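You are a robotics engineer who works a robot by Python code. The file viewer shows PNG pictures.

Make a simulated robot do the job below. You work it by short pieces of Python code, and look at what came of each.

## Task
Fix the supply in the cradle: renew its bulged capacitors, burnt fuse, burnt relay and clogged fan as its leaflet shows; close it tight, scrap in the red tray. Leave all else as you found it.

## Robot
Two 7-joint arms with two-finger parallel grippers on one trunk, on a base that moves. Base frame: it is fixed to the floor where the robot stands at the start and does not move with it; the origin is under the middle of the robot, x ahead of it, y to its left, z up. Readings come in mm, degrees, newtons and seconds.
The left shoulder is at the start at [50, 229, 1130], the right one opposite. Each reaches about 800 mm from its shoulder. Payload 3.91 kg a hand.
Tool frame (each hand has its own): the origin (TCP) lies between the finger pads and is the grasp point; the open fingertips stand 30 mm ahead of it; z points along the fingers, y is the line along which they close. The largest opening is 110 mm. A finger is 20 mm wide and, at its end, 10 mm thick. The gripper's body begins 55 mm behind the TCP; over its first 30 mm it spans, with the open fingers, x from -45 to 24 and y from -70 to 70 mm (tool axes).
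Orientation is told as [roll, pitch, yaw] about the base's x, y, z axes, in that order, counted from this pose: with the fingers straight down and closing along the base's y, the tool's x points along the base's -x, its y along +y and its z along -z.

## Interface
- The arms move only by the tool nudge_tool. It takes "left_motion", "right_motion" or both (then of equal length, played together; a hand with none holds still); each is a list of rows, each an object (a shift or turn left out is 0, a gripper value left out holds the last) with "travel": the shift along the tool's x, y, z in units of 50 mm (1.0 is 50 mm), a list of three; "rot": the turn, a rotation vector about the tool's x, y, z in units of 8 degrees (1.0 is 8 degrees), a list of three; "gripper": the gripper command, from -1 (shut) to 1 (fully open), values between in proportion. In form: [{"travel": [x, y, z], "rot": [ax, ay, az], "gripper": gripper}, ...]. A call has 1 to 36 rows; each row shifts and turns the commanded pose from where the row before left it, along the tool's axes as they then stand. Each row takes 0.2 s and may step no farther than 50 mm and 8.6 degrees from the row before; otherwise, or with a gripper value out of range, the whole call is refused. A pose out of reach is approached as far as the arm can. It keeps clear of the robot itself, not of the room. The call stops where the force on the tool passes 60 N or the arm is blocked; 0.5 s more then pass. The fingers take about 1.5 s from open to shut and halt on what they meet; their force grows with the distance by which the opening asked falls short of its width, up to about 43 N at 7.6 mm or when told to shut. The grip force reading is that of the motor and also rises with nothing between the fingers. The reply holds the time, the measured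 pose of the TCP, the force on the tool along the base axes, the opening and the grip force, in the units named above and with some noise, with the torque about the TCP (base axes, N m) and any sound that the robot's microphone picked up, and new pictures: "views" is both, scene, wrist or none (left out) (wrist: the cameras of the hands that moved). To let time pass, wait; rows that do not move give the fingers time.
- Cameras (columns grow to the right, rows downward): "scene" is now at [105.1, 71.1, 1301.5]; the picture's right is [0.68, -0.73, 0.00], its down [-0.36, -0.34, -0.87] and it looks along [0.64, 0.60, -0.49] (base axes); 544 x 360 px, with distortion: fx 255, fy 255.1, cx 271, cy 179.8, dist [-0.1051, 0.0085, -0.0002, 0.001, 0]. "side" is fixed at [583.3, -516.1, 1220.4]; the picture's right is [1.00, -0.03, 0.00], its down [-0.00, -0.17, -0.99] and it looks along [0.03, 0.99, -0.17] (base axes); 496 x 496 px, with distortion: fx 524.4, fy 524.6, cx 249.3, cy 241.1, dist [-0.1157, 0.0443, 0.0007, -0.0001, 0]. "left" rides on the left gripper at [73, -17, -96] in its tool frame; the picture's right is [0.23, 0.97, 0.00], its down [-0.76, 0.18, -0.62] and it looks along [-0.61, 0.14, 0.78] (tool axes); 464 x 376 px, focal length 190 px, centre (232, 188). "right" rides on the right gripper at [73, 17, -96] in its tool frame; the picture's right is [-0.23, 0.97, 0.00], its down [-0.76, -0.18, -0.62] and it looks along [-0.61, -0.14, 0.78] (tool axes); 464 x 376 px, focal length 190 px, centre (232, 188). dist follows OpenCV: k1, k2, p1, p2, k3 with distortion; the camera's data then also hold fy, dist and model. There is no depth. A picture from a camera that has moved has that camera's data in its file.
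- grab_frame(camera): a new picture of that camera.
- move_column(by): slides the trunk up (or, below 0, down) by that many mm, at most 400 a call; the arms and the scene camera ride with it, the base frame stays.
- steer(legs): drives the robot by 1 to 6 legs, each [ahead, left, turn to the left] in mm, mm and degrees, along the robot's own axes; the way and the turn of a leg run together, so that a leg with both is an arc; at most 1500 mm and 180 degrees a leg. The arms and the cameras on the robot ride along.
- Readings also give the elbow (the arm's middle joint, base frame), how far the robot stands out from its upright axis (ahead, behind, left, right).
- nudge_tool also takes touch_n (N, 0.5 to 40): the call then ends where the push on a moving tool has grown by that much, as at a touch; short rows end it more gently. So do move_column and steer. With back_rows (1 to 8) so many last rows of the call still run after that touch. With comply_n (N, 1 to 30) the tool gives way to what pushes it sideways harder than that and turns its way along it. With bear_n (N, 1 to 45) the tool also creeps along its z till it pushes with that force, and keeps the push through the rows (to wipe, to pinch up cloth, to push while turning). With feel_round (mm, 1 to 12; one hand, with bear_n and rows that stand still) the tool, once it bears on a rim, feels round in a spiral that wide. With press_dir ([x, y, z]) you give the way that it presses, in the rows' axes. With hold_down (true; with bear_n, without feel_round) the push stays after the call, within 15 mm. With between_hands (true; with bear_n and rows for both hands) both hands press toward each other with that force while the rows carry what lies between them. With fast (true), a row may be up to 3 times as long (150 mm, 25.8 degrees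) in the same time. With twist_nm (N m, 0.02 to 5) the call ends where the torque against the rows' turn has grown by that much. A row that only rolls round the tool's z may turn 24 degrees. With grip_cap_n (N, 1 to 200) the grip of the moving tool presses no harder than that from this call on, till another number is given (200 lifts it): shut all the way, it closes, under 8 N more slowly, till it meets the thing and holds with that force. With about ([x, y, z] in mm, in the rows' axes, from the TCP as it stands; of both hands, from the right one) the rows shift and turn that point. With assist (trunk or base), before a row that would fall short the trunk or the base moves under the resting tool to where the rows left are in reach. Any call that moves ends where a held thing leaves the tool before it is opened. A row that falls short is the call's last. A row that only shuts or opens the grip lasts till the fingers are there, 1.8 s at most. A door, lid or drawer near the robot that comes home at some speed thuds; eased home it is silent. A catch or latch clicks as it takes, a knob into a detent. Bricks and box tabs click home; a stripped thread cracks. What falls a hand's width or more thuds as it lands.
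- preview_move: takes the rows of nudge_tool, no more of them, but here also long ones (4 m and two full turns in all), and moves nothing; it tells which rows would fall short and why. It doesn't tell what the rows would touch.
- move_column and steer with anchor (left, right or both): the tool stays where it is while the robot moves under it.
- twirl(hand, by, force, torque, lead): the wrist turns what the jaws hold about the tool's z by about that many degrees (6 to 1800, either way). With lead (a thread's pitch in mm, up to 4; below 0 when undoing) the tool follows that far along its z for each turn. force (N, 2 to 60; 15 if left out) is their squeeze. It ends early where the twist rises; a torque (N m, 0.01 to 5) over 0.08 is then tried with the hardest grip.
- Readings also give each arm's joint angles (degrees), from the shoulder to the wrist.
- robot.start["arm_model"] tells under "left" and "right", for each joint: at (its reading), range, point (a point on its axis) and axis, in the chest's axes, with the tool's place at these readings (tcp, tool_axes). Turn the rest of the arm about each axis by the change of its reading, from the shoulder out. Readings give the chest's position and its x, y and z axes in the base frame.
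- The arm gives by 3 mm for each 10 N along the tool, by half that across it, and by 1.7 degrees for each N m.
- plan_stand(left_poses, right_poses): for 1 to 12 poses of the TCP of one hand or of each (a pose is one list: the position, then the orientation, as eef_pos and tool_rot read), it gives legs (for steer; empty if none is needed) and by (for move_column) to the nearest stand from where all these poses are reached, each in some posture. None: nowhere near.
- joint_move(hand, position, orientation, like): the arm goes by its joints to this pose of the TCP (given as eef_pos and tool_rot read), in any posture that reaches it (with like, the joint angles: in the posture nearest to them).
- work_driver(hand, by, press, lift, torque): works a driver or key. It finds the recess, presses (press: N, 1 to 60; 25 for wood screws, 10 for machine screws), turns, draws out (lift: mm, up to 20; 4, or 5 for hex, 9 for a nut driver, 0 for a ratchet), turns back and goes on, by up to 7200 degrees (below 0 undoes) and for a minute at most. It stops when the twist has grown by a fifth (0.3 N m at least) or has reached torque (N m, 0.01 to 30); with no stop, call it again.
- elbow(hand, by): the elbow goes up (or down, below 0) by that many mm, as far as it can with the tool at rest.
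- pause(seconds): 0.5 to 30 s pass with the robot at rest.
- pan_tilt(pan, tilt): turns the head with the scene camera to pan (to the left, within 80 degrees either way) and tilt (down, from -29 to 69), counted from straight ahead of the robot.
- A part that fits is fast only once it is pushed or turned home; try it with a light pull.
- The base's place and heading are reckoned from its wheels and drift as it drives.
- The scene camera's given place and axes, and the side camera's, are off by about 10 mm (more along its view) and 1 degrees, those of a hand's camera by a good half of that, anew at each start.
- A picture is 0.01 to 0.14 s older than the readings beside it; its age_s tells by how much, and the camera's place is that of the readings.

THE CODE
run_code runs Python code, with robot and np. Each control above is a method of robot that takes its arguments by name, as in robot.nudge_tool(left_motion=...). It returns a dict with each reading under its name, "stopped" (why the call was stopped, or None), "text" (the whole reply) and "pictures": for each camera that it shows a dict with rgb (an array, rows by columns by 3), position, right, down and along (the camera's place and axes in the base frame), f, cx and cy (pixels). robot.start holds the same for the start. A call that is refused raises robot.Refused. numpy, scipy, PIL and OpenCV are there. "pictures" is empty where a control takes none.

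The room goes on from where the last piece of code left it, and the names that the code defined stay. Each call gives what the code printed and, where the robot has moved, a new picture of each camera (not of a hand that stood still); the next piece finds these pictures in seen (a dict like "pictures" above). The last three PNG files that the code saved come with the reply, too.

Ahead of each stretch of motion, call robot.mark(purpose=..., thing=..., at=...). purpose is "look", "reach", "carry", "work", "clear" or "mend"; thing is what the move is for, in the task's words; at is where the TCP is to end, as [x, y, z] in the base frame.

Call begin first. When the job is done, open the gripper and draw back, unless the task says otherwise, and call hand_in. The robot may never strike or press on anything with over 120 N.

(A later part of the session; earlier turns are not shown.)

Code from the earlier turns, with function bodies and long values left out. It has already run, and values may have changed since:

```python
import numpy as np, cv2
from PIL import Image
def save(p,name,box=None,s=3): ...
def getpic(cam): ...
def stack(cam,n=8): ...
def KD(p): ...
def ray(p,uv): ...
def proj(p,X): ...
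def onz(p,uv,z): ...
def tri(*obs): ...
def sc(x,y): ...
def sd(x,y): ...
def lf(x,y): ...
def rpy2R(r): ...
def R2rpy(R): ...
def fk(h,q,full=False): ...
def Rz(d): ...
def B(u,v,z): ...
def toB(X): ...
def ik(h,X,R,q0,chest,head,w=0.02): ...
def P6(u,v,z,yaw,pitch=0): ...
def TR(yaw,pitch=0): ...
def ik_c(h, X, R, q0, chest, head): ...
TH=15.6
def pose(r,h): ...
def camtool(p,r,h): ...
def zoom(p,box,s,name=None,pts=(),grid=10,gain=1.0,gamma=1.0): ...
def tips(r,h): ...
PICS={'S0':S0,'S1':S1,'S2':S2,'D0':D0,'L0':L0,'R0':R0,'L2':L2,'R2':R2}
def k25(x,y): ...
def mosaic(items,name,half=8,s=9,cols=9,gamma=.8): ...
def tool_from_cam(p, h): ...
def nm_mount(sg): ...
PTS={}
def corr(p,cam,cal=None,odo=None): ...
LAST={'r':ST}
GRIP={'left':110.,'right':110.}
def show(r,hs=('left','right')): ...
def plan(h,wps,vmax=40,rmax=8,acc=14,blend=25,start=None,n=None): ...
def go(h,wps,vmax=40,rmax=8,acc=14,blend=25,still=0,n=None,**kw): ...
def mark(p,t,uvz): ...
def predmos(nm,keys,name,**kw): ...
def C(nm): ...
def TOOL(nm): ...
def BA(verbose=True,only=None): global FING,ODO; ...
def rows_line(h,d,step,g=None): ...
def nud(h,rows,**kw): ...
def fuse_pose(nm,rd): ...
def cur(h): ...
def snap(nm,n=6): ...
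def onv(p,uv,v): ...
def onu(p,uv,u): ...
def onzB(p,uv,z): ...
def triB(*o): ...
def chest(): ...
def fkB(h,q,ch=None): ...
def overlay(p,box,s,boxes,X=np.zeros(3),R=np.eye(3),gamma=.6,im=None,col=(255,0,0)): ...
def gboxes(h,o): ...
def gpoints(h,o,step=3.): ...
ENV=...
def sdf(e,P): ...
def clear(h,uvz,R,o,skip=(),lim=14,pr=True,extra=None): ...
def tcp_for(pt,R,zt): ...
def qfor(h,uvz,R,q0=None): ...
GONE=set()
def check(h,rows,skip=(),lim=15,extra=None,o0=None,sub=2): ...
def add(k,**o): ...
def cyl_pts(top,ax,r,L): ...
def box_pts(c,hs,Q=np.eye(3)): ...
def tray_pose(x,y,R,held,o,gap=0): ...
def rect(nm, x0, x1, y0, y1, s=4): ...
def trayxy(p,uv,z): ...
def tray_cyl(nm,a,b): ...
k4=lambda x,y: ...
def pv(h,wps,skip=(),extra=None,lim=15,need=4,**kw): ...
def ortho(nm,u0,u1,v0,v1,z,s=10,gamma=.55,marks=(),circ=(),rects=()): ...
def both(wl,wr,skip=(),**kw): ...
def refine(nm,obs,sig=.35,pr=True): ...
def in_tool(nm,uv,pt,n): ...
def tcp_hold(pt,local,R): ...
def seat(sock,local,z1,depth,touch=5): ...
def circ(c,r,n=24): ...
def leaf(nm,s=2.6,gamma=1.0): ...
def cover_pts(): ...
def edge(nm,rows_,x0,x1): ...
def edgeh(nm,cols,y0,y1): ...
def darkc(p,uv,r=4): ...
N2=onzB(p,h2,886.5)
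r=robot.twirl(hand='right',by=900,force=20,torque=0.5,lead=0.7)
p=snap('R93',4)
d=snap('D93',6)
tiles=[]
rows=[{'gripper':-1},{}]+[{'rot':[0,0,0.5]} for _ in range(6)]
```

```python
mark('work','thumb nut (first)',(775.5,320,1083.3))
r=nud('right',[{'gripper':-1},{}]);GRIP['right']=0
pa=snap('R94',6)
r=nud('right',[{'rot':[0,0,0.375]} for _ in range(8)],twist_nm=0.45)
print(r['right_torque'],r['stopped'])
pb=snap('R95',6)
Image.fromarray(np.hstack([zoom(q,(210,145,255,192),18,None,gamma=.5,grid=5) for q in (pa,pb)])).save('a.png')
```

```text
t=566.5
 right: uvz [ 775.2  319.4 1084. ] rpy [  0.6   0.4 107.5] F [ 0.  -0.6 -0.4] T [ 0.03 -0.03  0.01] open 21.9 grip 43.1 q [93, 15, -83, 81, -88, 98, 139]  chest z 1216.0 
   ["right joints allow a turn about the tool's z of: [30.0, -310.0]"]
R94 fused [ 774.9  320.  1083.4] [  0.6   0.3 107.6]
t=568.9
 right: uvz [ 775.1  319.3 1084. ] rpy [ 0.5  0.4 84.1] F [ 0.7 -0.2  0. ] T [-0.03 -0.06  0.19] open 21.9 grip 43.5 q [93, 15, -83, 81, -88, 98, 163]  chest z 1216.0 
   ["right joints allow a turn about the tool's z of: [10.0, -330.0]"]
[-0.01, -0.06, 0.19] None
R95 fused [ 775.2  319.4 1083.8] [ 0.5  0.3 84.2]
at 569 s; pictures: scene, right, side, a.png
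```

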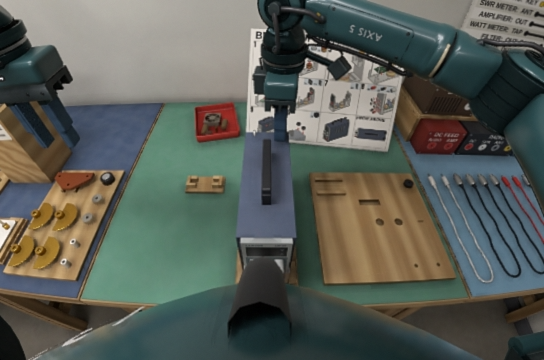

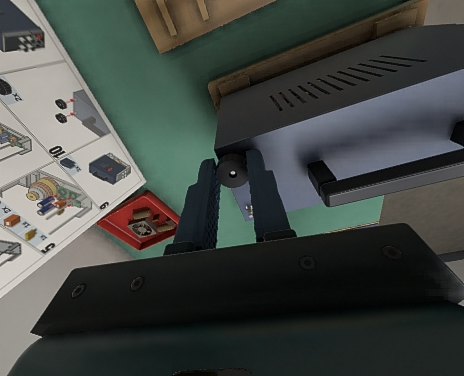

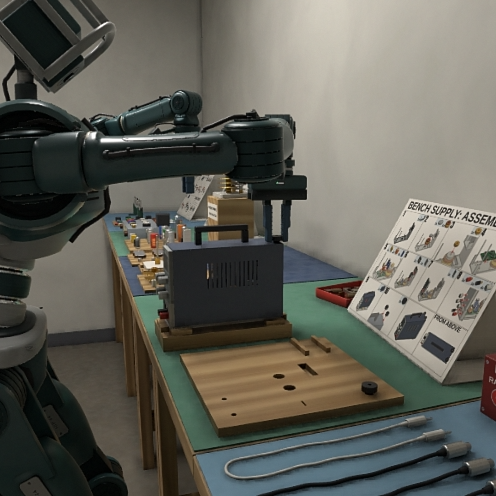

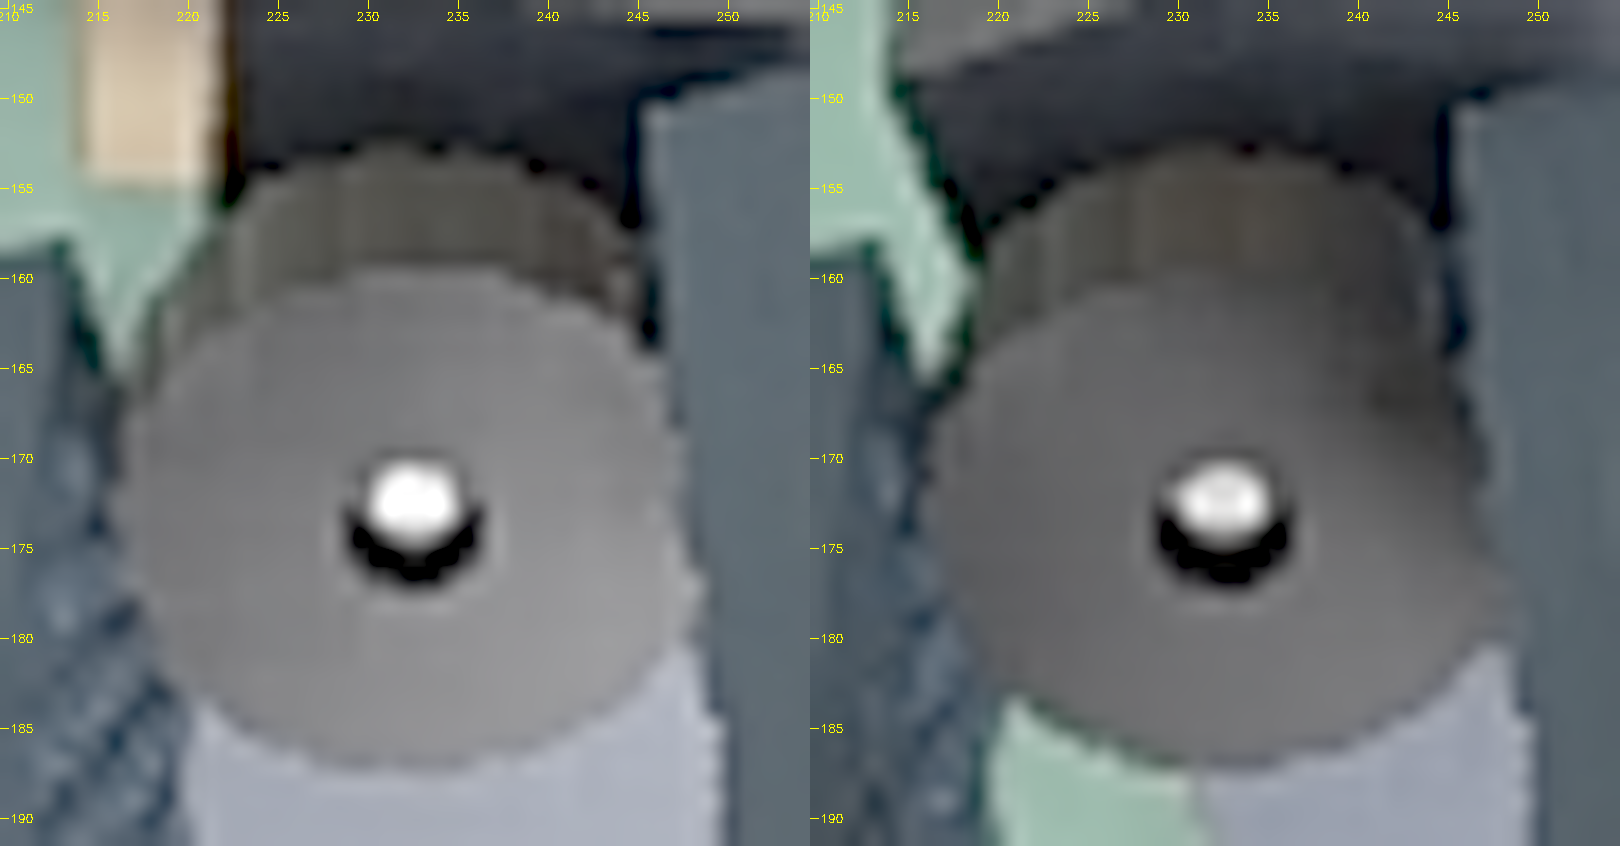

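```python
pb=snap('R96',20)
import matplotlib;matplotlib.use('Agg');import matplotlib.pyplot as plt
def unwrap(nm,hole):
    q=C(nm);X,R=TOOL(nm);c=onzB(q,hole,1064.6)
    cam=toB(np.array(q['position']));a0=np.degrees(np.arctan2(cam[1]-c[1],cam[0]-c[0]))
    A=np.arange(a0-65,a0+65,.5);out=[]
    for z in np.arange(1058.5,1063.1,.5):
        P=np.stack([c[0]+12*np.cos(np.radians(A)),c[1]+12*np.sin(np.radians(A)),np.full_like(A,z)],-1)@Rz(TH).T
        uv=proj(q,P).astype(np.float32)
        out.append(cv2.remap(PICS[nm]['rgbf'],uv[None,:,0],uv[None,:,1],cv2.INTER_CUBIC)[0].mean(1))
    return A,np.mean(out,0)
fig,ax=plt.subplots(2,1,figsize=(13,9))
for nm,h in (('R92',(232.5,174)),('R93',(232.6,173.8)),('R94',(232.6,173.8)),('R96',(232.7,173.8))):
    A,g=unwrap(nm,h);ax[0].plot(A,g,label=nm);ax[1].plot(A[1:],np.abs(np.diff(np.log(g))),label=nm)
ax[0].legend();ax[0].grid();ax[1].grid();ax[1].set_ylim(0,.05);plt.savefig('a.png');plt.close()
zoom(pb,(210,145,255,192),18,'b.png',gamma=.45,grid=5,gain=1.6)
```

```text
R96 fused [ 775.2  319.4 1083.8] [ 0.5  0.3 84.2]
Traceback (most recent call last):
  File "code130", line 2, in <module>
    import matplotlib;matplotlib.use('Agg');import matplotlib.pyplot as plt
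    ^^^^^^^^^^^^^^^^^
ModuleNotFoundError: No module named 'matplotlib'
at 569 s; pictures: none, as the robot has not moved
```

```python
def unwrap(nm,hole,A=np.arange(-170,0,.125)):
    q=C(nm);c=onzB(q,hole,1064.6)
    cam=toB(np.array(q['position']));a0=np.degrees(np.arctan2(cam[1]-c[1],cam[0]-c[0]))
    out=[]
    for z in np.arange(1058.5,1063.1,.5):
        P=np.stack([c[0]+12*np.cos(np.radians(A)),c[1]+12*np.sin(np.radians(A)),np.full_like(A,z)],-1)@Rz(TH).T
        uv=proj(q,P).astype(np.float32)
        out.append(cv2.remap(PICS[nm]['rgbf'],np.ascontiguousarray(uv[None,:,0]),np.ascontiguousarray(uv[None,:,1]),cv2.INTER_CUBIC)[0].mean(1))
    g=np.mean(out,0);ok=np.abs((A-a0+180)%360-180)<60
    return A,g,ok,a0
from scipy.ndimage import gaussian_filter1d as gf
def strips(lst,A=np.arange(-170,0,.125)):
    rows=[]
    for nm,h in lst:
        A,g,ok,a0=unwrap(nm,h,A);lg=np.log(np.clip(g,1,None));dg=gf(lg,6,order=1)*8
        im=np.full((200,len(A),3),255,np.uint8)
        for a in range(int(A[0]),int(A[-1]),10):
            x=int((a-A[0])*8);cv2.line(im,(x,0),(x,199),(220,220,220));cv2.putText(im,str(a),(x+2,195),0,.4,(0,0,0))
        pts=np.array([(i,int(np.clip(100-dg[i]*2500,0,199))) for i in range(len(A)) if ok[i]],np.int32);cv2.polylines(im,[pts],False,(255,0,0),1)
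        pts=np.array([(i,int(np.clip(100-(lg[i]-lg[ok].mean())*200,0,199))) for i in range(len(A)) if ok[i]],np.int32);cv2.polylines(im,[pts],False,(0,0,255),1)
        cv2.putText(im,f'{nm} view {a0:.1f}',(5,15),0,.5,(0,0,0));cv2.line(im,(0,199),(len(A),199),(0,0,0));rows.append(im)
    return np.vstack(rows)
Image.fromarray(strips((('R92',(232.5,174)),('R93',(232.6,173.8)),('R94',(232.6,173.8)),('R96',(232.7,173.8))))).save('a.png')
zoom(pb,(210,145,255,192),18,'b.png',gamma=.7,grid=5,gain=3)
```

```text
at 569 s; pictures: a.png, b.png
```

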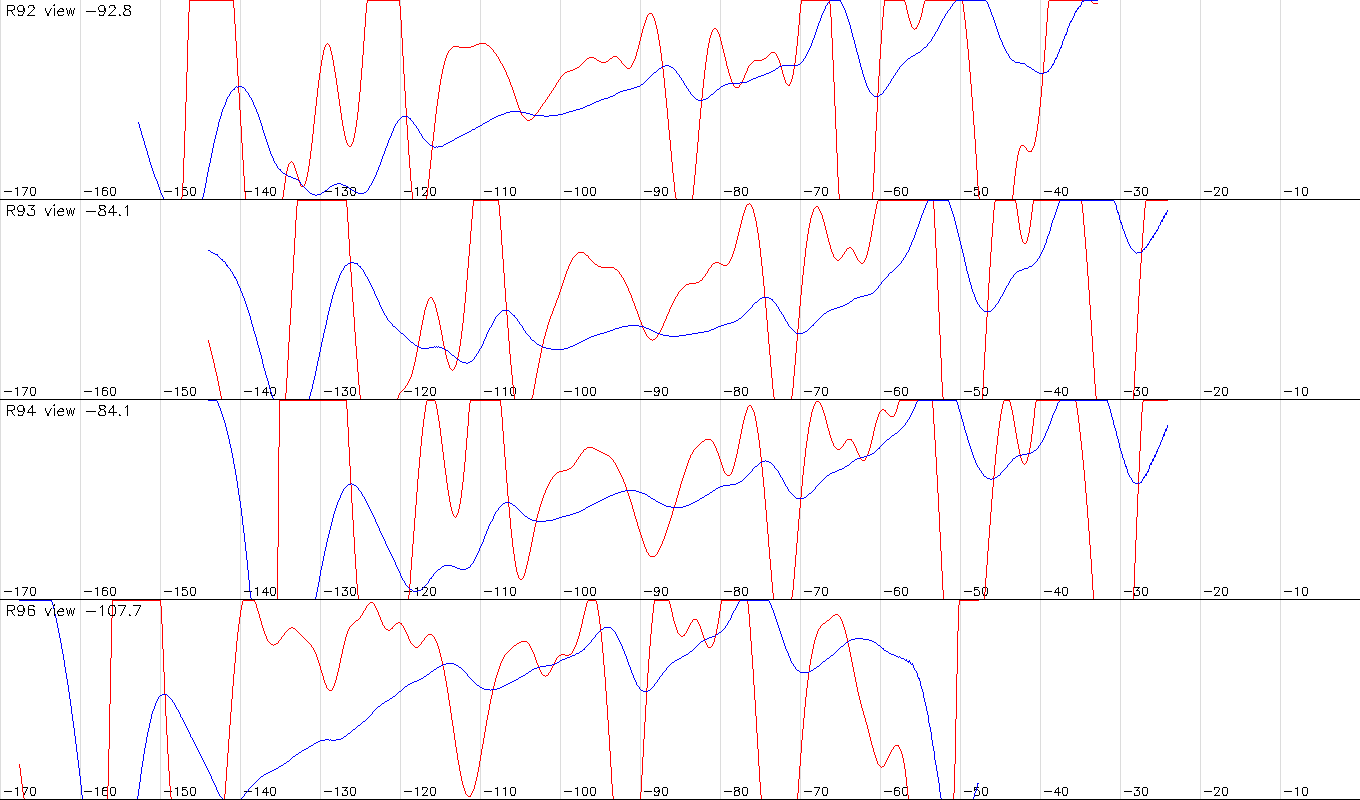

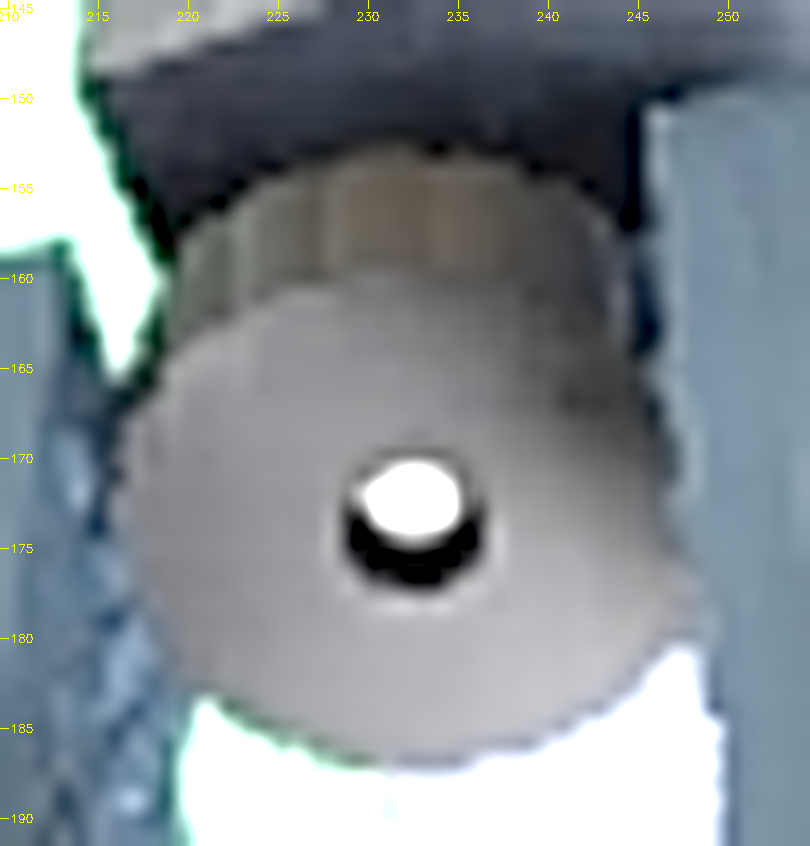

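```python
d=snap('D96',16)
for nm in ('D0','D3','D92','D93','D96'):
    g=PICS[nm]['rgbf'].mean(2)
    prof=g[231:238,275:280].mean(1)
    print(nm,prof.round(0),round(float(((prof-prof[-1])/(prof[0]-prof[-1])).sum()),2))
for nm in ('R92','R93','R94','R95','R96'):
    g=PICS[nm]['rgbf'].mean(2);print(nm,g[168:180,232:234].mean(1).round(0))
print(LAST['r']['text'][-900:])
```

```text
D0 [138. 137. 138. 126.  72.  75.  18.] 4.8
D3 [138. 137. 139. 126.  67.  72.  17.] 4.75
D92 [138. 138. 139. 124.  53.  48.  12.] 4.5
D93 [139. 137. 138. 133.  56.  58.  14.] 4.6
D96 [139. 137. 138. 133.  50.  51.  12.] 4.53
R92 [ 64.  59.  72. 235. 254. 255.  78.   0.   0.  14.  83.  77.]
R93 [ 62.  60.  64. 207. 254. 255. 142.  29.   0.  14.  80.  80.]
R94 [ 63.  60.  66. 218. 255. 255. 144.  28.   0.  15.  84.  84.]
R95 [ 41.  37.  46. 163. 193. 203.  93.  13.   0.   7.  59.  54.]
R96 [ 41.  37.  46. 164. 194. 204.  94.  13.   0.   7.  59.  55.]
_eef_pos: [463.9, 795.9, 1162.6]
left_tool_rot: [0.0, -0.2, 15.7]
left_force: [-0.5, 0.6, -0.4]
left_torque: [-0.03, -0.03, -0.03]
left_opening: 33.4
left_finger_force: 0.0
left_joint angles: [121.4, 67.5, -99.9, 116.0, 109.2, -102.0, 49.6]
left_elbow: [208.0, 944.2, 1285.0]
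right_eef_pos: [660.7, 516.0, 1084.0]
right_tool_rot: [0.5, 0.4, 99.7]
right_force: [0.7, 0.0, 0.0]
right_torque: [-0.01, -0.06, 0.19]
right_opening: 21.9
right_finger_force: 43.5
right_joint angles: [92.8, 14.7, -83.4, 81.2, -88.1, 98.1, 162.7]
right_elbow: [603.4, 225.1, 1233.5]
right joints allow a turn about the tool's z of: [10.0, -330.0]
trunk travel left (down, up): [-436.0, 67.0]
robot x, y, heading: [183.5, 407.9, 15.6]
stands out: [547.0, 295.0, 573.0, 351.0]
chest position: [184.2, 408.1, 1216.0]
chest axes: [[0.9636, 0.2675, -0.0001], [-0.2675, 0.9636, 0.0], [0.0001, 0.0, 1.0]]
head pan, tilt: [0.0, 50.1]
at 569 s; pictures: none, as the robot has not moved
```

```python
for nm in ('R4','R92','R93','R96'):
    g=PICS[nm]['rgbf'].mean(2);print(nm);print(g[168:180,227:239].round(0).astype(int))
for nm in ('D0','D3','D85','D92','D93','D96'):
    g=PICS[nm]['rgbf'].mean(2);print(nm,g[240:248,281].round(0),g[242:250,255:259].mean(1).round(0))
```

```text
R4
[[38 39 39 39 39 38 36 35 36 37 36 35]
 [38 38 38 38 38 36 36 35 35 36 34 33]
 [36 36 37 36 38 37 36 35 35 36 33 32]
 [34 34 36 35 37 36 34 36 36 35 33 31]
 [33 33 34 36 38 43 46 44 44 31 34 30]
 [32 32 33 30 24 46 49 43 47 18  4 32]
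 [31 31 34 12  0 16 33 36 30  2  1 25]
 [29 30 32 13  2  4  6  5  4  3  3 27]
 [28 29 32 26  3  5  7  6  5  3  8 29]
 [28 28 29 34 26  5  5  4  3  4 30 32]
 [28 28 28 32 33 35 27 20 26 34 31 29]
 [27 28 27 29 29 31 34 33 31 30 29 30]]
R92
[[ 56  58  59  60  62  63  65  67  69  69  72  73]
 [ 57  58  59  60  58  58  60  63  67  72  74  76]
 [ 58  59  59  52  61  65  78  58  63  72  75  76]
 [ 59  60  52  63 187 217 252 151  62  73  79  78]
 [ 61  63  59 127 255 253 254 255  76  67  83  80]
 [ 62  66  21  64 236 255 255 228  54  48  86  81]
 [ 62  63   6   2  61  77  78  57   1  17  92  83]
 [ 61  71  13   0   0   0   0   0   0  19  93  85]
 [ 61  67  45   7   0   0   0   0  16  56  88  85]
 [ 62  65  70  45  17  12  16  22  72  89  85  84]
 [ 62  64  67  74  83  76  90  90  86  81  82  84]
 [ 63  64  66  71  74  76  78  79  81  81  83  84]]
R93
[[ 54  56  57  58  59  62  62  65  66  66  71  73]
 [ 56  57  58  59  57  61  60  65  65  70  72  74]
 [ 58  58  57  52  51  69  60  60  62  70  76  76]
 [ 60  62  52  49 146 226 187 153  62  69  77  77]
 [ 60  64  57  73 255 253 255 255  70  61  81  79]
 [ 64  65  21  72 255 255 255 255  72  14  87  81]
 [ 63  73   9   7  80 140 145  80   6  12  90  83]
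 [ 65  74  14   0   0  27  31   0   0  19  91  84]
 [ 65  70  48   7   0   0   0   0  15  55  89  86]
 [ 67  72  75  48  36  14  13  24  72  90  86  84]
 [ 66  71  69  78  85  79  81  91  87  83  83  84]
 [ 67  68  70  77  78  79  81  83  83  82  83  85]]
R96
[[ 43  43  43  43  43  42  40  40  37  36  34  31]
 [ 43  43  44  42  42  38  37  39  38  39  36  33]
 [ 43  43  42  37  35  47  46  33  32  38  39  36]
 [ 43  45  37  39 100 162 166 107  33  36  42  39]
 [ 43  45  40 103 213 192 195 225  60  31  44  42]
 [ 43  46  11  55 202 203 206 212  54  12  46  46]
 [ 43  49   2   1  55  94  94  58   2   4  57  49]
 [ 46  50   6   0   0  13  13   0   0   8  59  52]
 [ 45  49  32   2   0   0   0   0   6  34  57  52]
 [ 45  49  54  32  22   9   5  12  48  59  55  54]
 [ 44  47  50  53  60  63  55  62  58  57  53  54]
 [ 46  47  49  53  54  55  55  56  54  55  55  57]]
D0 [ 77. 128.  99.  37.  36.  40.  40.  41.] [109. 111. 106.  63.  36.  39.  39.  39.]
D3 [ 76. 128. 100.  37.  33.  38.  38.  38.] [103. 104. 100.  59.  34.  37.  37.  37.]
D85 [14. 22. 94. 96. 32. 35. 37. 37.] [108. 109. 101.  54.  31.  35.  35.  36.]
D92 [ 81. 125.  89.  18.  34.  38.  38.  38.] [101. 101.  95.  53.  32.  36.  36.  36.]
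D93 [ 76. 127.  88.  17.  34.  38.  37.  37.] [102. 102.  97.  55.  32.  36.  36.  37.]
D96 [ 45. 116.  94.  19.  35.  37.  37.  37.] [103. 103.  99.  56.  32.  36.  36.  36.]
at 569 s; pictures: none, as the robot has not moved
```

```python
ENV['nutR']=('c',776,320,12,1050,1065)
X,Rn=cur('right');X=toB(X);GRIP['right']=34
R180=TR(180,0)
wps=[((X[0],X[1],1112),TR(86,0)),((778,270,1125),TR(100,0)),((795,40,1020),TR(165,0)),((N2[0],N2[1],975),R180),((N2[0],N2[1],932),R180)]
rows,g=plan('right',wps,blend=18,acc=12)
rows=[{'gripper':34/55-1}]+rows
t=robot.preview_move(right_motion=rows)['text'];print(len(rows),t);w=check('right',rows[1:],o0=34,lim=25,skip=('coverOn','flange','rear','studR'))
if 'every row' in t and all(v[0]>=3.5 for v in w.values()):
    mark('clear','thumb nut (first)',(X[0],X[1],1112))
    r=nud('right',rows[:1])
    mark('reach','thumb nut (second)',(N2[0],N2[1],904.5))
    r=nud('right',rows[1:])
    p=snap('R97',6);d=snap('D97',8)
    c=proj(p,B(N2[0],N2[1],886.5)[None])[0];h=darkc(p,c,5);print(c,h,onzB(p,h,886.5))
    zoom(p,(190,120,280,210),8,'a.png',gamma=.6,pts=[h])
    Image.fromarray(np.hstack([zoom(C(n),(260,222,292,250),14,None,gamma=.7,grid=5) for n in ('D0','D97')])).save('b.png')
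    for nm in ('D0','D3','D97'):
        g=PICS[nm]['rgbf'].mean(2);print(nm,g[231:238,275:280].mean(1).round(0),g[237:244,280].round(0))
```

```text
17 every row is in reach
clearance {'nutR': (4.5, 'tip', 0), 'nut2': (16.5, 'tip', 15), 'handleOn': (23.3, 'finger', 0)}
t=569.5
 right: uvz [ 777.   318.9 1083.9] rpy [ 0.3  0.3 83.7] F [0.  0.5 0. ] T [-0.04 -0.01  0.05] open 34.1 grip 0.0 q [93, 15, -83, 81, -88, 98, 163]  chest z 1216.0 
   ["right joints allow a turn about the tool's z of: [10.0, -330.0]"]
t=573.2
 right: uvz [797.6 -16.4 932.2] rpy [  0.3  -0.2 179.6] F [ 0.3 -0.1 -0.6] T [-0.01  0.01 -0.02] open 34.1 grip 0.0 q [75, 55, -85, 82, -97, 82, 27]  chest z 1216.0 
   ["right joints allow a turn about the tool's z of: [140.0, -200.0]"]
R97 fused [796.7 -16.3 932.5] [  0.3  -0.2 179.6]
[229.6  151.05] [228.07 152.26] [799.91 -13.99 886.5 ]
D0 [138. 137. 138. 126.  72.  75.  18.] [ 23.  24.  23.  53. 103.  68.  37.]
D3 [138. 137. 139. 126.  67.  72.  17.] [ 22.  23.  21.  52. 104.  67.  36.]
D97 [26. 26. 27. 28. 29. 29. 30.] [29. 30. 31. 31. 32. 32. 33.]
at 573 s; pictures: scene, right, side, a.png, b.png
```

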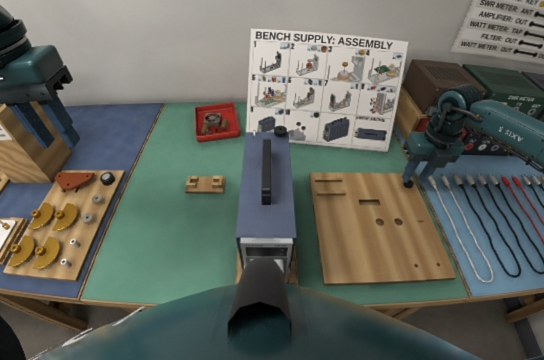

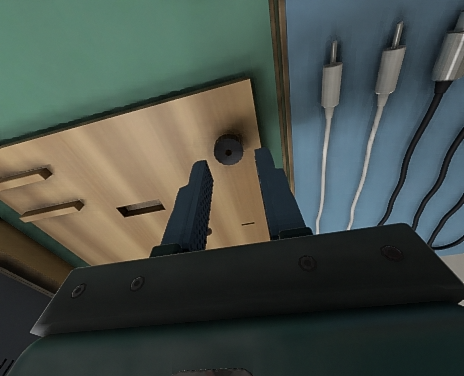

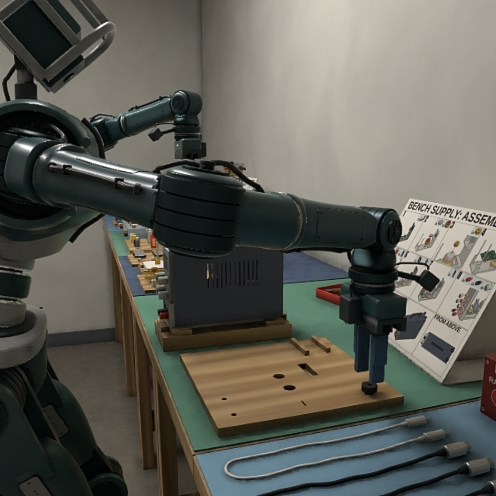

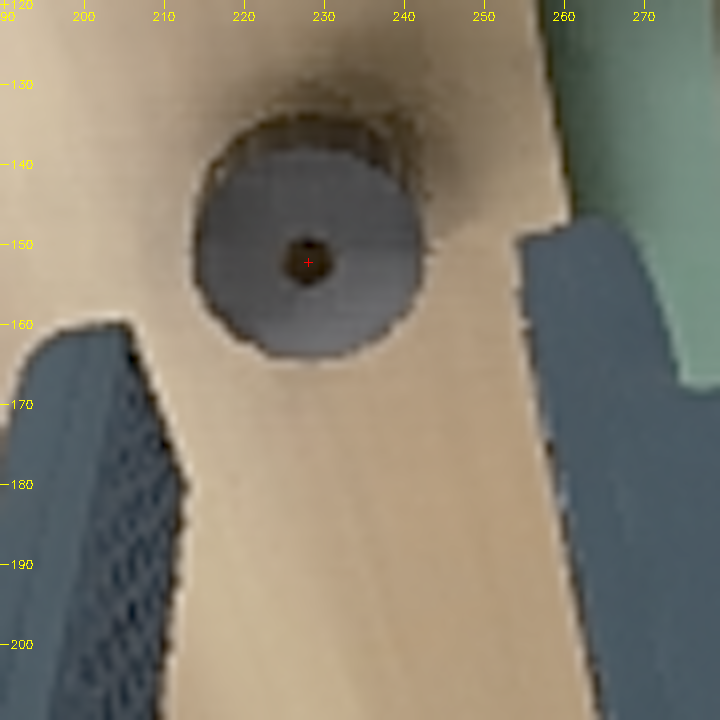

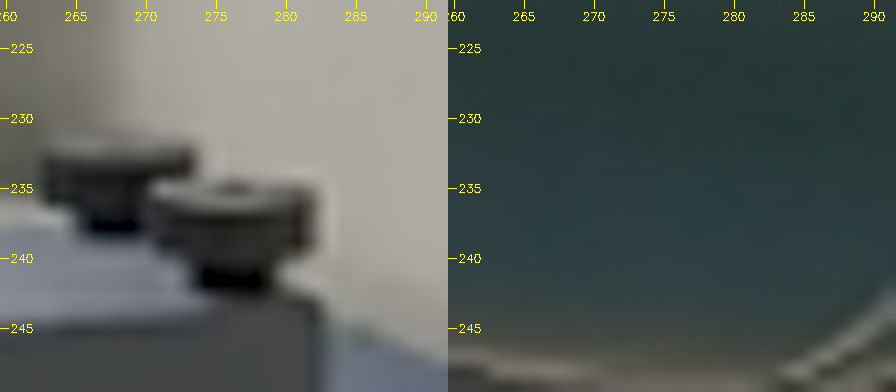

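```python
N2b=onzB(p,h,886.5)
r=go('right',[((N2b[0],N2b[1],921),R180,34),((N2b[0],N2b[1],905.2),R180,34)],vmax=7,acc=3.5,blend=5,touch_n=8)
p=snap('R98',6);h=darkc(p,(232.5,174.5),5);h=darkc(p,h,5);print(h,onzB(p,h,886.5))
zoom(p,(190,140,280,210),9,'a.png',gamma=.6,pts=[h,(232.4,174.6)])
```

```text
t=574.9
 right: uvz [801.1 -11.9 904.4] rpy [  0.   -0.1 180. ] F [-0.1 -0.2 -0.1] T [ 0.01  0.02 -0.01] open 34.1 grip 0.1 q [73, 53, -87, 78, -98, 78, 26]  chest z 1217.8 
   ["right joints allow a turn about the tool's z of: [140.0, -190.0]"]
R98 fused [800.2 -12.1 904.1] [  -0.1   -0.1 -179.9]
[235.03 175.73] [799.17 -13.71 886.5 ]
at 575 s; pictures: scene, right, side, a.png
```

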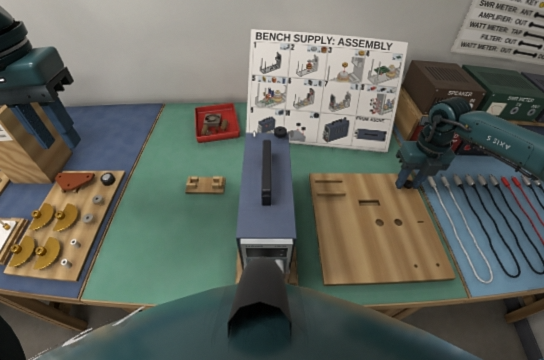

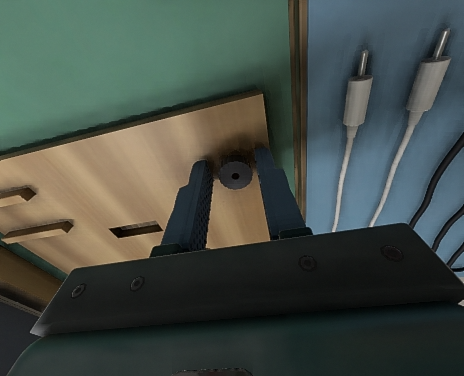

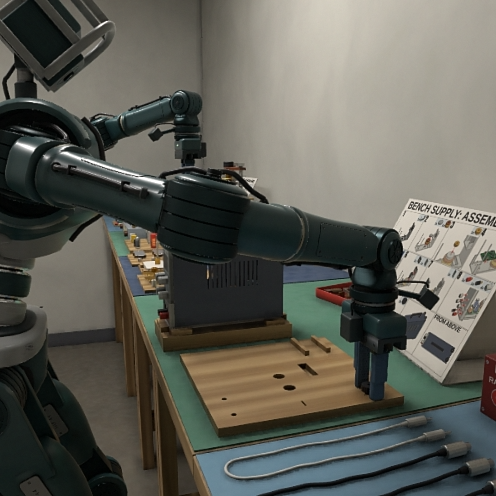

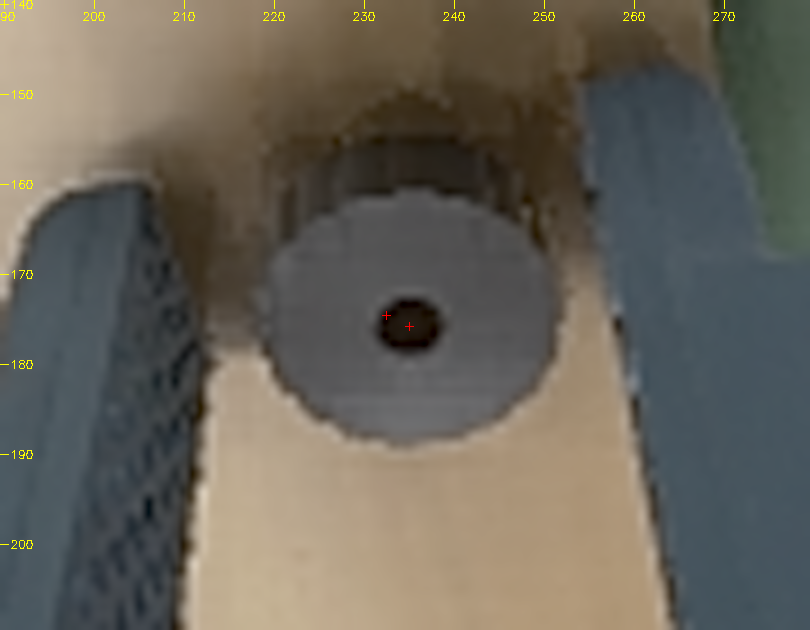

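```python
r=nud('right',rows_line('right',(-1.1,-1.4,0.3),2)+[{'gripper':-1},{}]);GRIP['right']=0
p=snap('R99',4);h=darkc(p,(232.5,174.5),5);h=darkc(p,h,5);print(h)
GONE.add('nut2')
X=toB(cur('right')[0]);NZ=X[2]-873.0;print('nut bottom at tool z',NZ)
HELD=np.array([(12*np.cos(a),12*np.sin(a),z) for a in np.linspace(0,6.28,12) for z in (NZ-13.6,NZ)])
wps=[((X[0],X[1],950),R180),((790,170,1110),R180),((776,290,1128),R180),((775.5,368,1124),R180),((775.5,368,1101),R180)]
ok=pv('right',wps,extra=HELD,skip=('board',),blend=18,acc=12,lim=25)
if ok and 21.5<r['right_opening']<24.5:
    mark('carry','thumb nut (second)',(775.9,368,1086))
    r=go('right',wps,blend=18,acc=12)
    p=snap('R100',6);s=snap('S100',6);d=snap('D100',6)
    pts=proj(p,np.array([B(776,320,1064.5),B(775.9,368,1061),B(775.9,368,1050.6)]));print(pts.round(1))
    zoom(p,(180,110,320,220),7,'a.png',gamma=.6,pts=list(pts))
    zoom(s,(235,95,305,145),12,'b.png',gamma=.7,grid=5)
    zoom(d,(250,205,300,255),14,'c.png',gamma=.7,grid=5)
```

```text
t=575.7
 right: uvz [800.1 -12.9 904.6] rpy [ -0.1  -0.1 180. ] F [ 0.9 -0.4  0. ] T [ 0.02  0.01 -0.01] open 22.1 grip 43.1 q [73, 54, -87, 79, -98, 78, 26]  chest z 1217.8 
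   ["right joints allow a turn about the tool's z of: [140.0, -190.0]"]
R99 fused [799.2 -13.5 904.4] [ -0.1  -0.1 180. ]
[232.23 175.28]
nut bottom at tool z 31.383669830828467
16 rows: every row is in reach
clearance {'studL': (10.8, 'held', 15), 'nutR': (15.8, 'tip', 15), 'coverOn': (18.6, 'held', 15), 'flange': (21.6, 'held', 15), 'rear': (22.6, 'held', 15), 'studR': (25.0, 'tip', 15)}
t=579.3
 right: uvz [ 777.4  367.4 1104.8] rpy [  0.   0. 180.] F [0.5 0.1 0.4] T [ 0.   -0.03 -0.01] open 22.1 grip 42.5 q [95, 6, -82, 73, -88, 99, 68]  chest z 1216.9 
   ["right joints allow a turn about the tool's z of: [100.0, -240.0]"]
R100 fused [ 776.5  367.5 1104.5] [  -0.    -0.  -179.9]
[[293.2 147. ]
 [231.8 157.5]
 [231.8 151.4]]
at 579 s; pictures: scene, right, side, a.png, b.png, c.png
```

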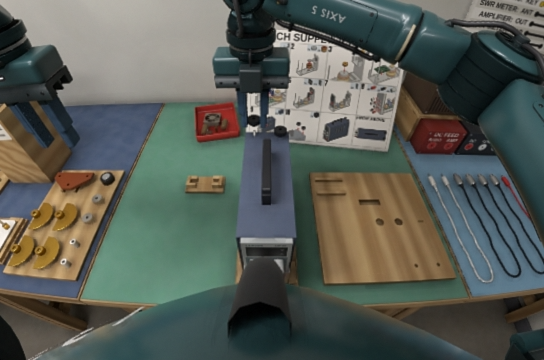

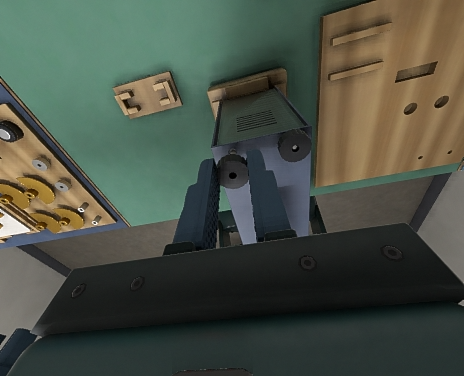

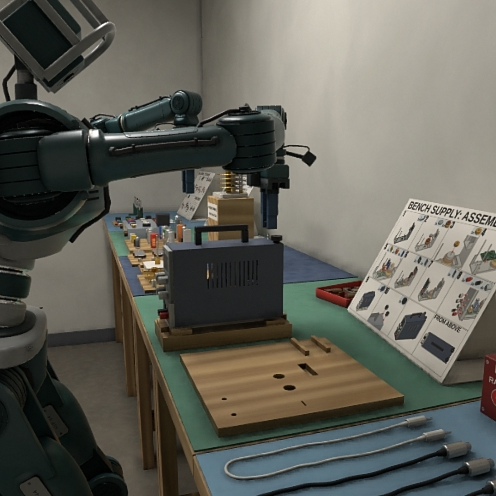

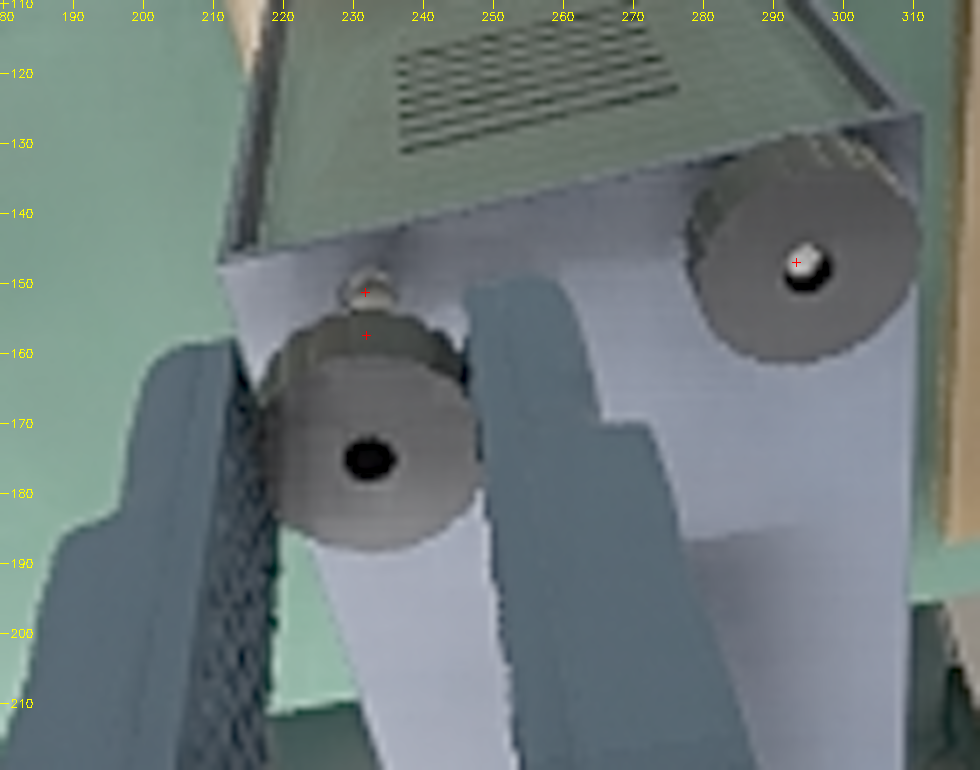

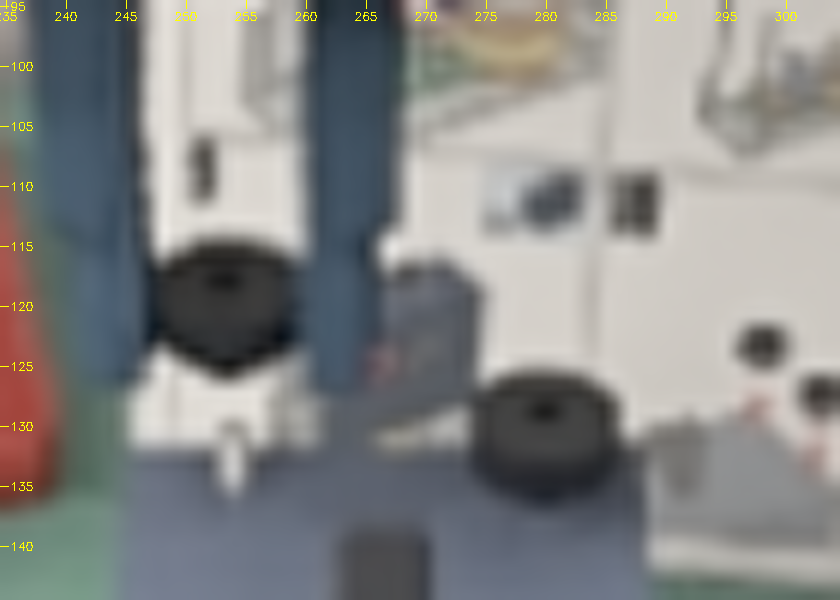

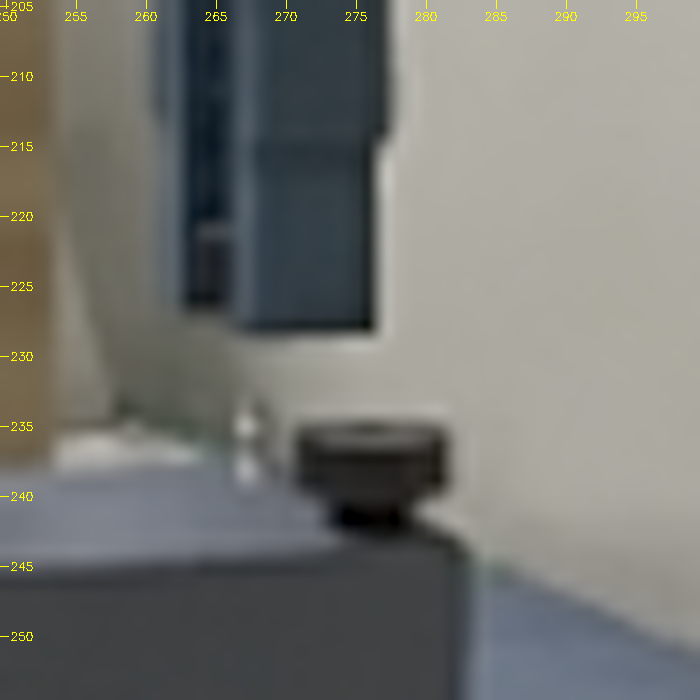

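```python
NL=in_tool('R100',(232.3,175.2),np.array([0,0,18.]),np.array([0,0,1.]));print('nut axis in tool',NL)
SL=onzB(p,(232.1,151.5),1050.6);NR=onzB(p,(294.8,148.0),1064.6);print(SL,NR,SL-NR)
st=(SL[:2]+NR[:2]+[-0.1,48.0])/2;print(st)
off=st-NR[:2]
tg=tcp_hold((st[0],st[1],1065),np.array([NL[0],NL[1],31.3]),R180);print(tg)
mark('work','thumb nut (second)',(tg[0],tg[1],1085.5))
rows,_=plan('right',[(tg,R180)],vmax=2.5,acc=1.5)
r=nud('right',rows+[{}])
p=snap('R101',6)
pts=proj(p,np.array([B(NR[0],NR[1],1064.6),B(st[0],st[1],1050.6)]));print(pts.round(1))
zoom(p,(200,120,330,200),9,'a.png',gamma=.6,pts=list(pts),grid=5)
```

```text
nut axis in tool [-0.39 -0.17 18.  ]
[ 775.7   367.76 1050.6 ] [ 774.92  318.88 1064.6 ] [  0.78  48.88 -14.  ]
[775.26 367.32]
[ 775.65  367.15 1096.3 ]
t=580.6
 right: uvz [ 775.3  367.  1095.3] rpy [  0.   0. 180.] F [-0.3 -0.1 -0.8] T [-0.01  0.    0.03] open 22.1 grip 43.2 q [94, 7, -83, 74, -88, 98, 68]  chest z 1216.9 
   ["right joints allow a turn about the tool's z of: [100.0, -240.0]"]
R101 fused [ 774.5  366.5 1094.7] [   0.   -0. -180.]
[[296.8 152. ]
 [231.  155.7]]
at 581 s; pictures: scene, right, side, a.png
```

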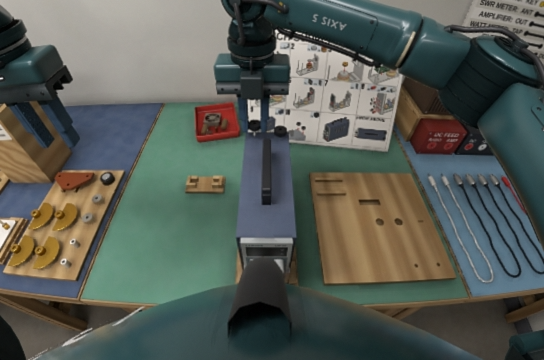

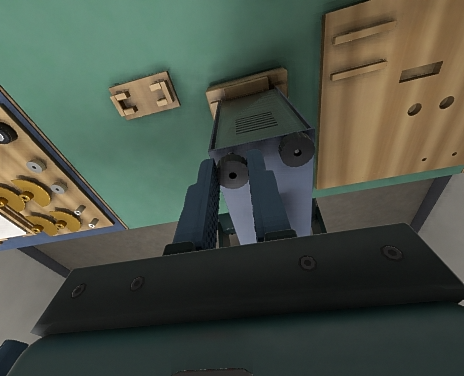

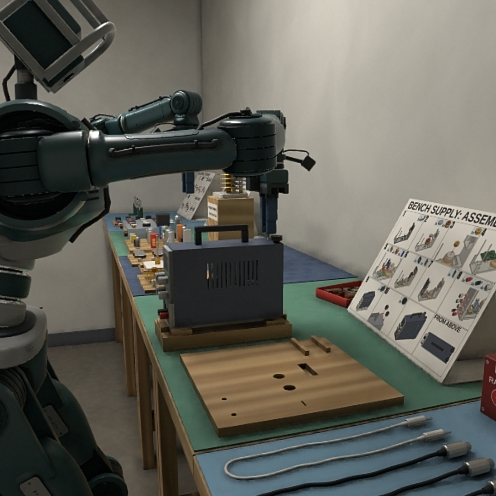

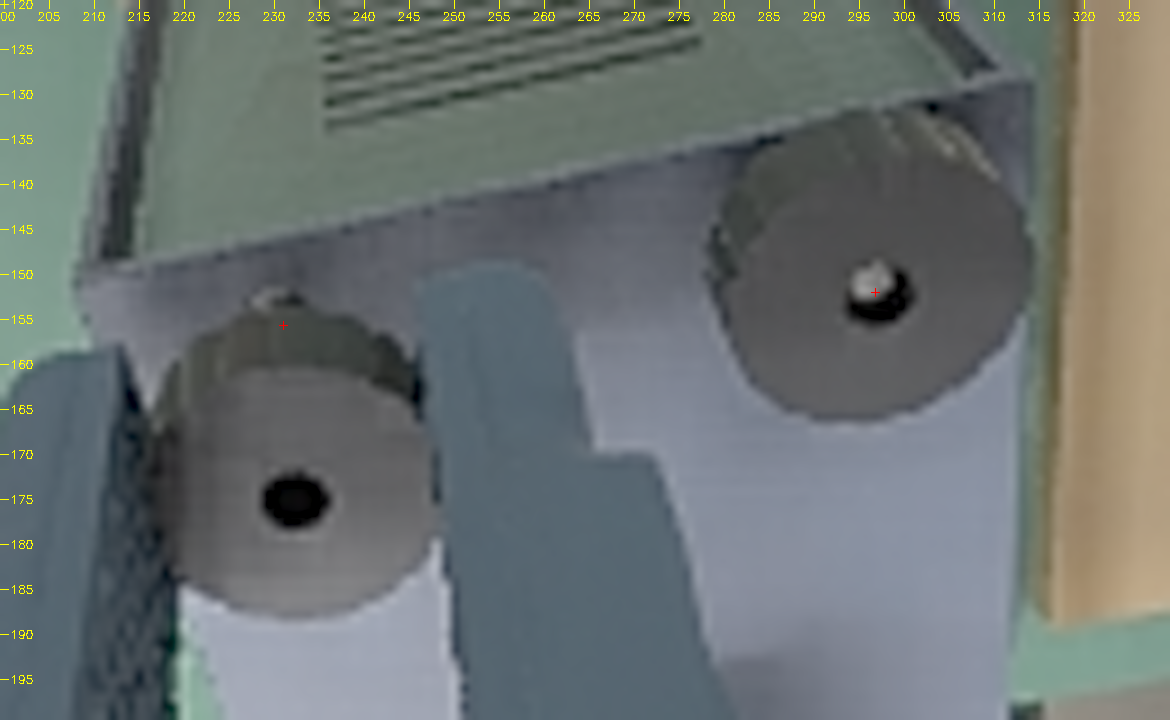

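```python
SL2=onzB(p,(230.5,154.7),1050.6);NR2=onzB(p,(297.3,152.1),1064.6);print(SL2,NR2,SL2-NR2)
st2=(SL2[:2]*1.2+(NR2[:2]+[-0.1,48.2])*.8)/2
X,R=cur('right');nb=toB(X+R@np.array([NL[0],NL[1],31.3]));print(nb,st2)
dd=np.array([st2[0]-nb[0],st2[1]-nb[1],0]);print(dd)
r=nud('right',rows_line('right',dd,0.8)+[{}]+rows_line('right',(0,0,-13),1.0),touch_n=4)
p=snap('R102',6);d=snap('D102',6);s=snap('S102',6)
zoom(p,(200,120,330,200),9,'a.png',gamma=.6,grid=5)
zoom(d,(250,215,300,255),14,'c.png',gamma=.7,grid=5)
```

```text
[ 776.24  367.48 1050.6 ] [ 774.79  318.53 1064.6 ] [  1.46  48.95 -14.  ]
[ 774.13  366.65 1063.4 ] [775.62 367.18]
[1.49 0.54 0.  ]
t=582.9 STOPPED: stopped in row 9 (right hand): the force on the tool changed by as much as was asked; the commanded pose now lies on the row's line, as far along as the tool got
 right: uvz [ 777.5  367.5 1092.3] rpy [  0.   0. 180.] F [-0.6  0.1 -0.2] T [ 0.01 -0.   -0.03] open 22.1 grip 42.6 q [94, 6, -83, 74, -88, 98, 68]  chest z 1216.9 
   ["right joints allow a turn about the tool's z of: [100.0, -240.0]", "stopped in row 9 (right hand): the force on the tool changed by as much as was asked; the commanded pose now lies on the row's line, as far along as the tool got"]
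R102 fused [ 776.2  367.5 1092. ] [  -0.1   -0.1 -179.9]
at 583 s; pictures: scene, side, a.png, c.png
```

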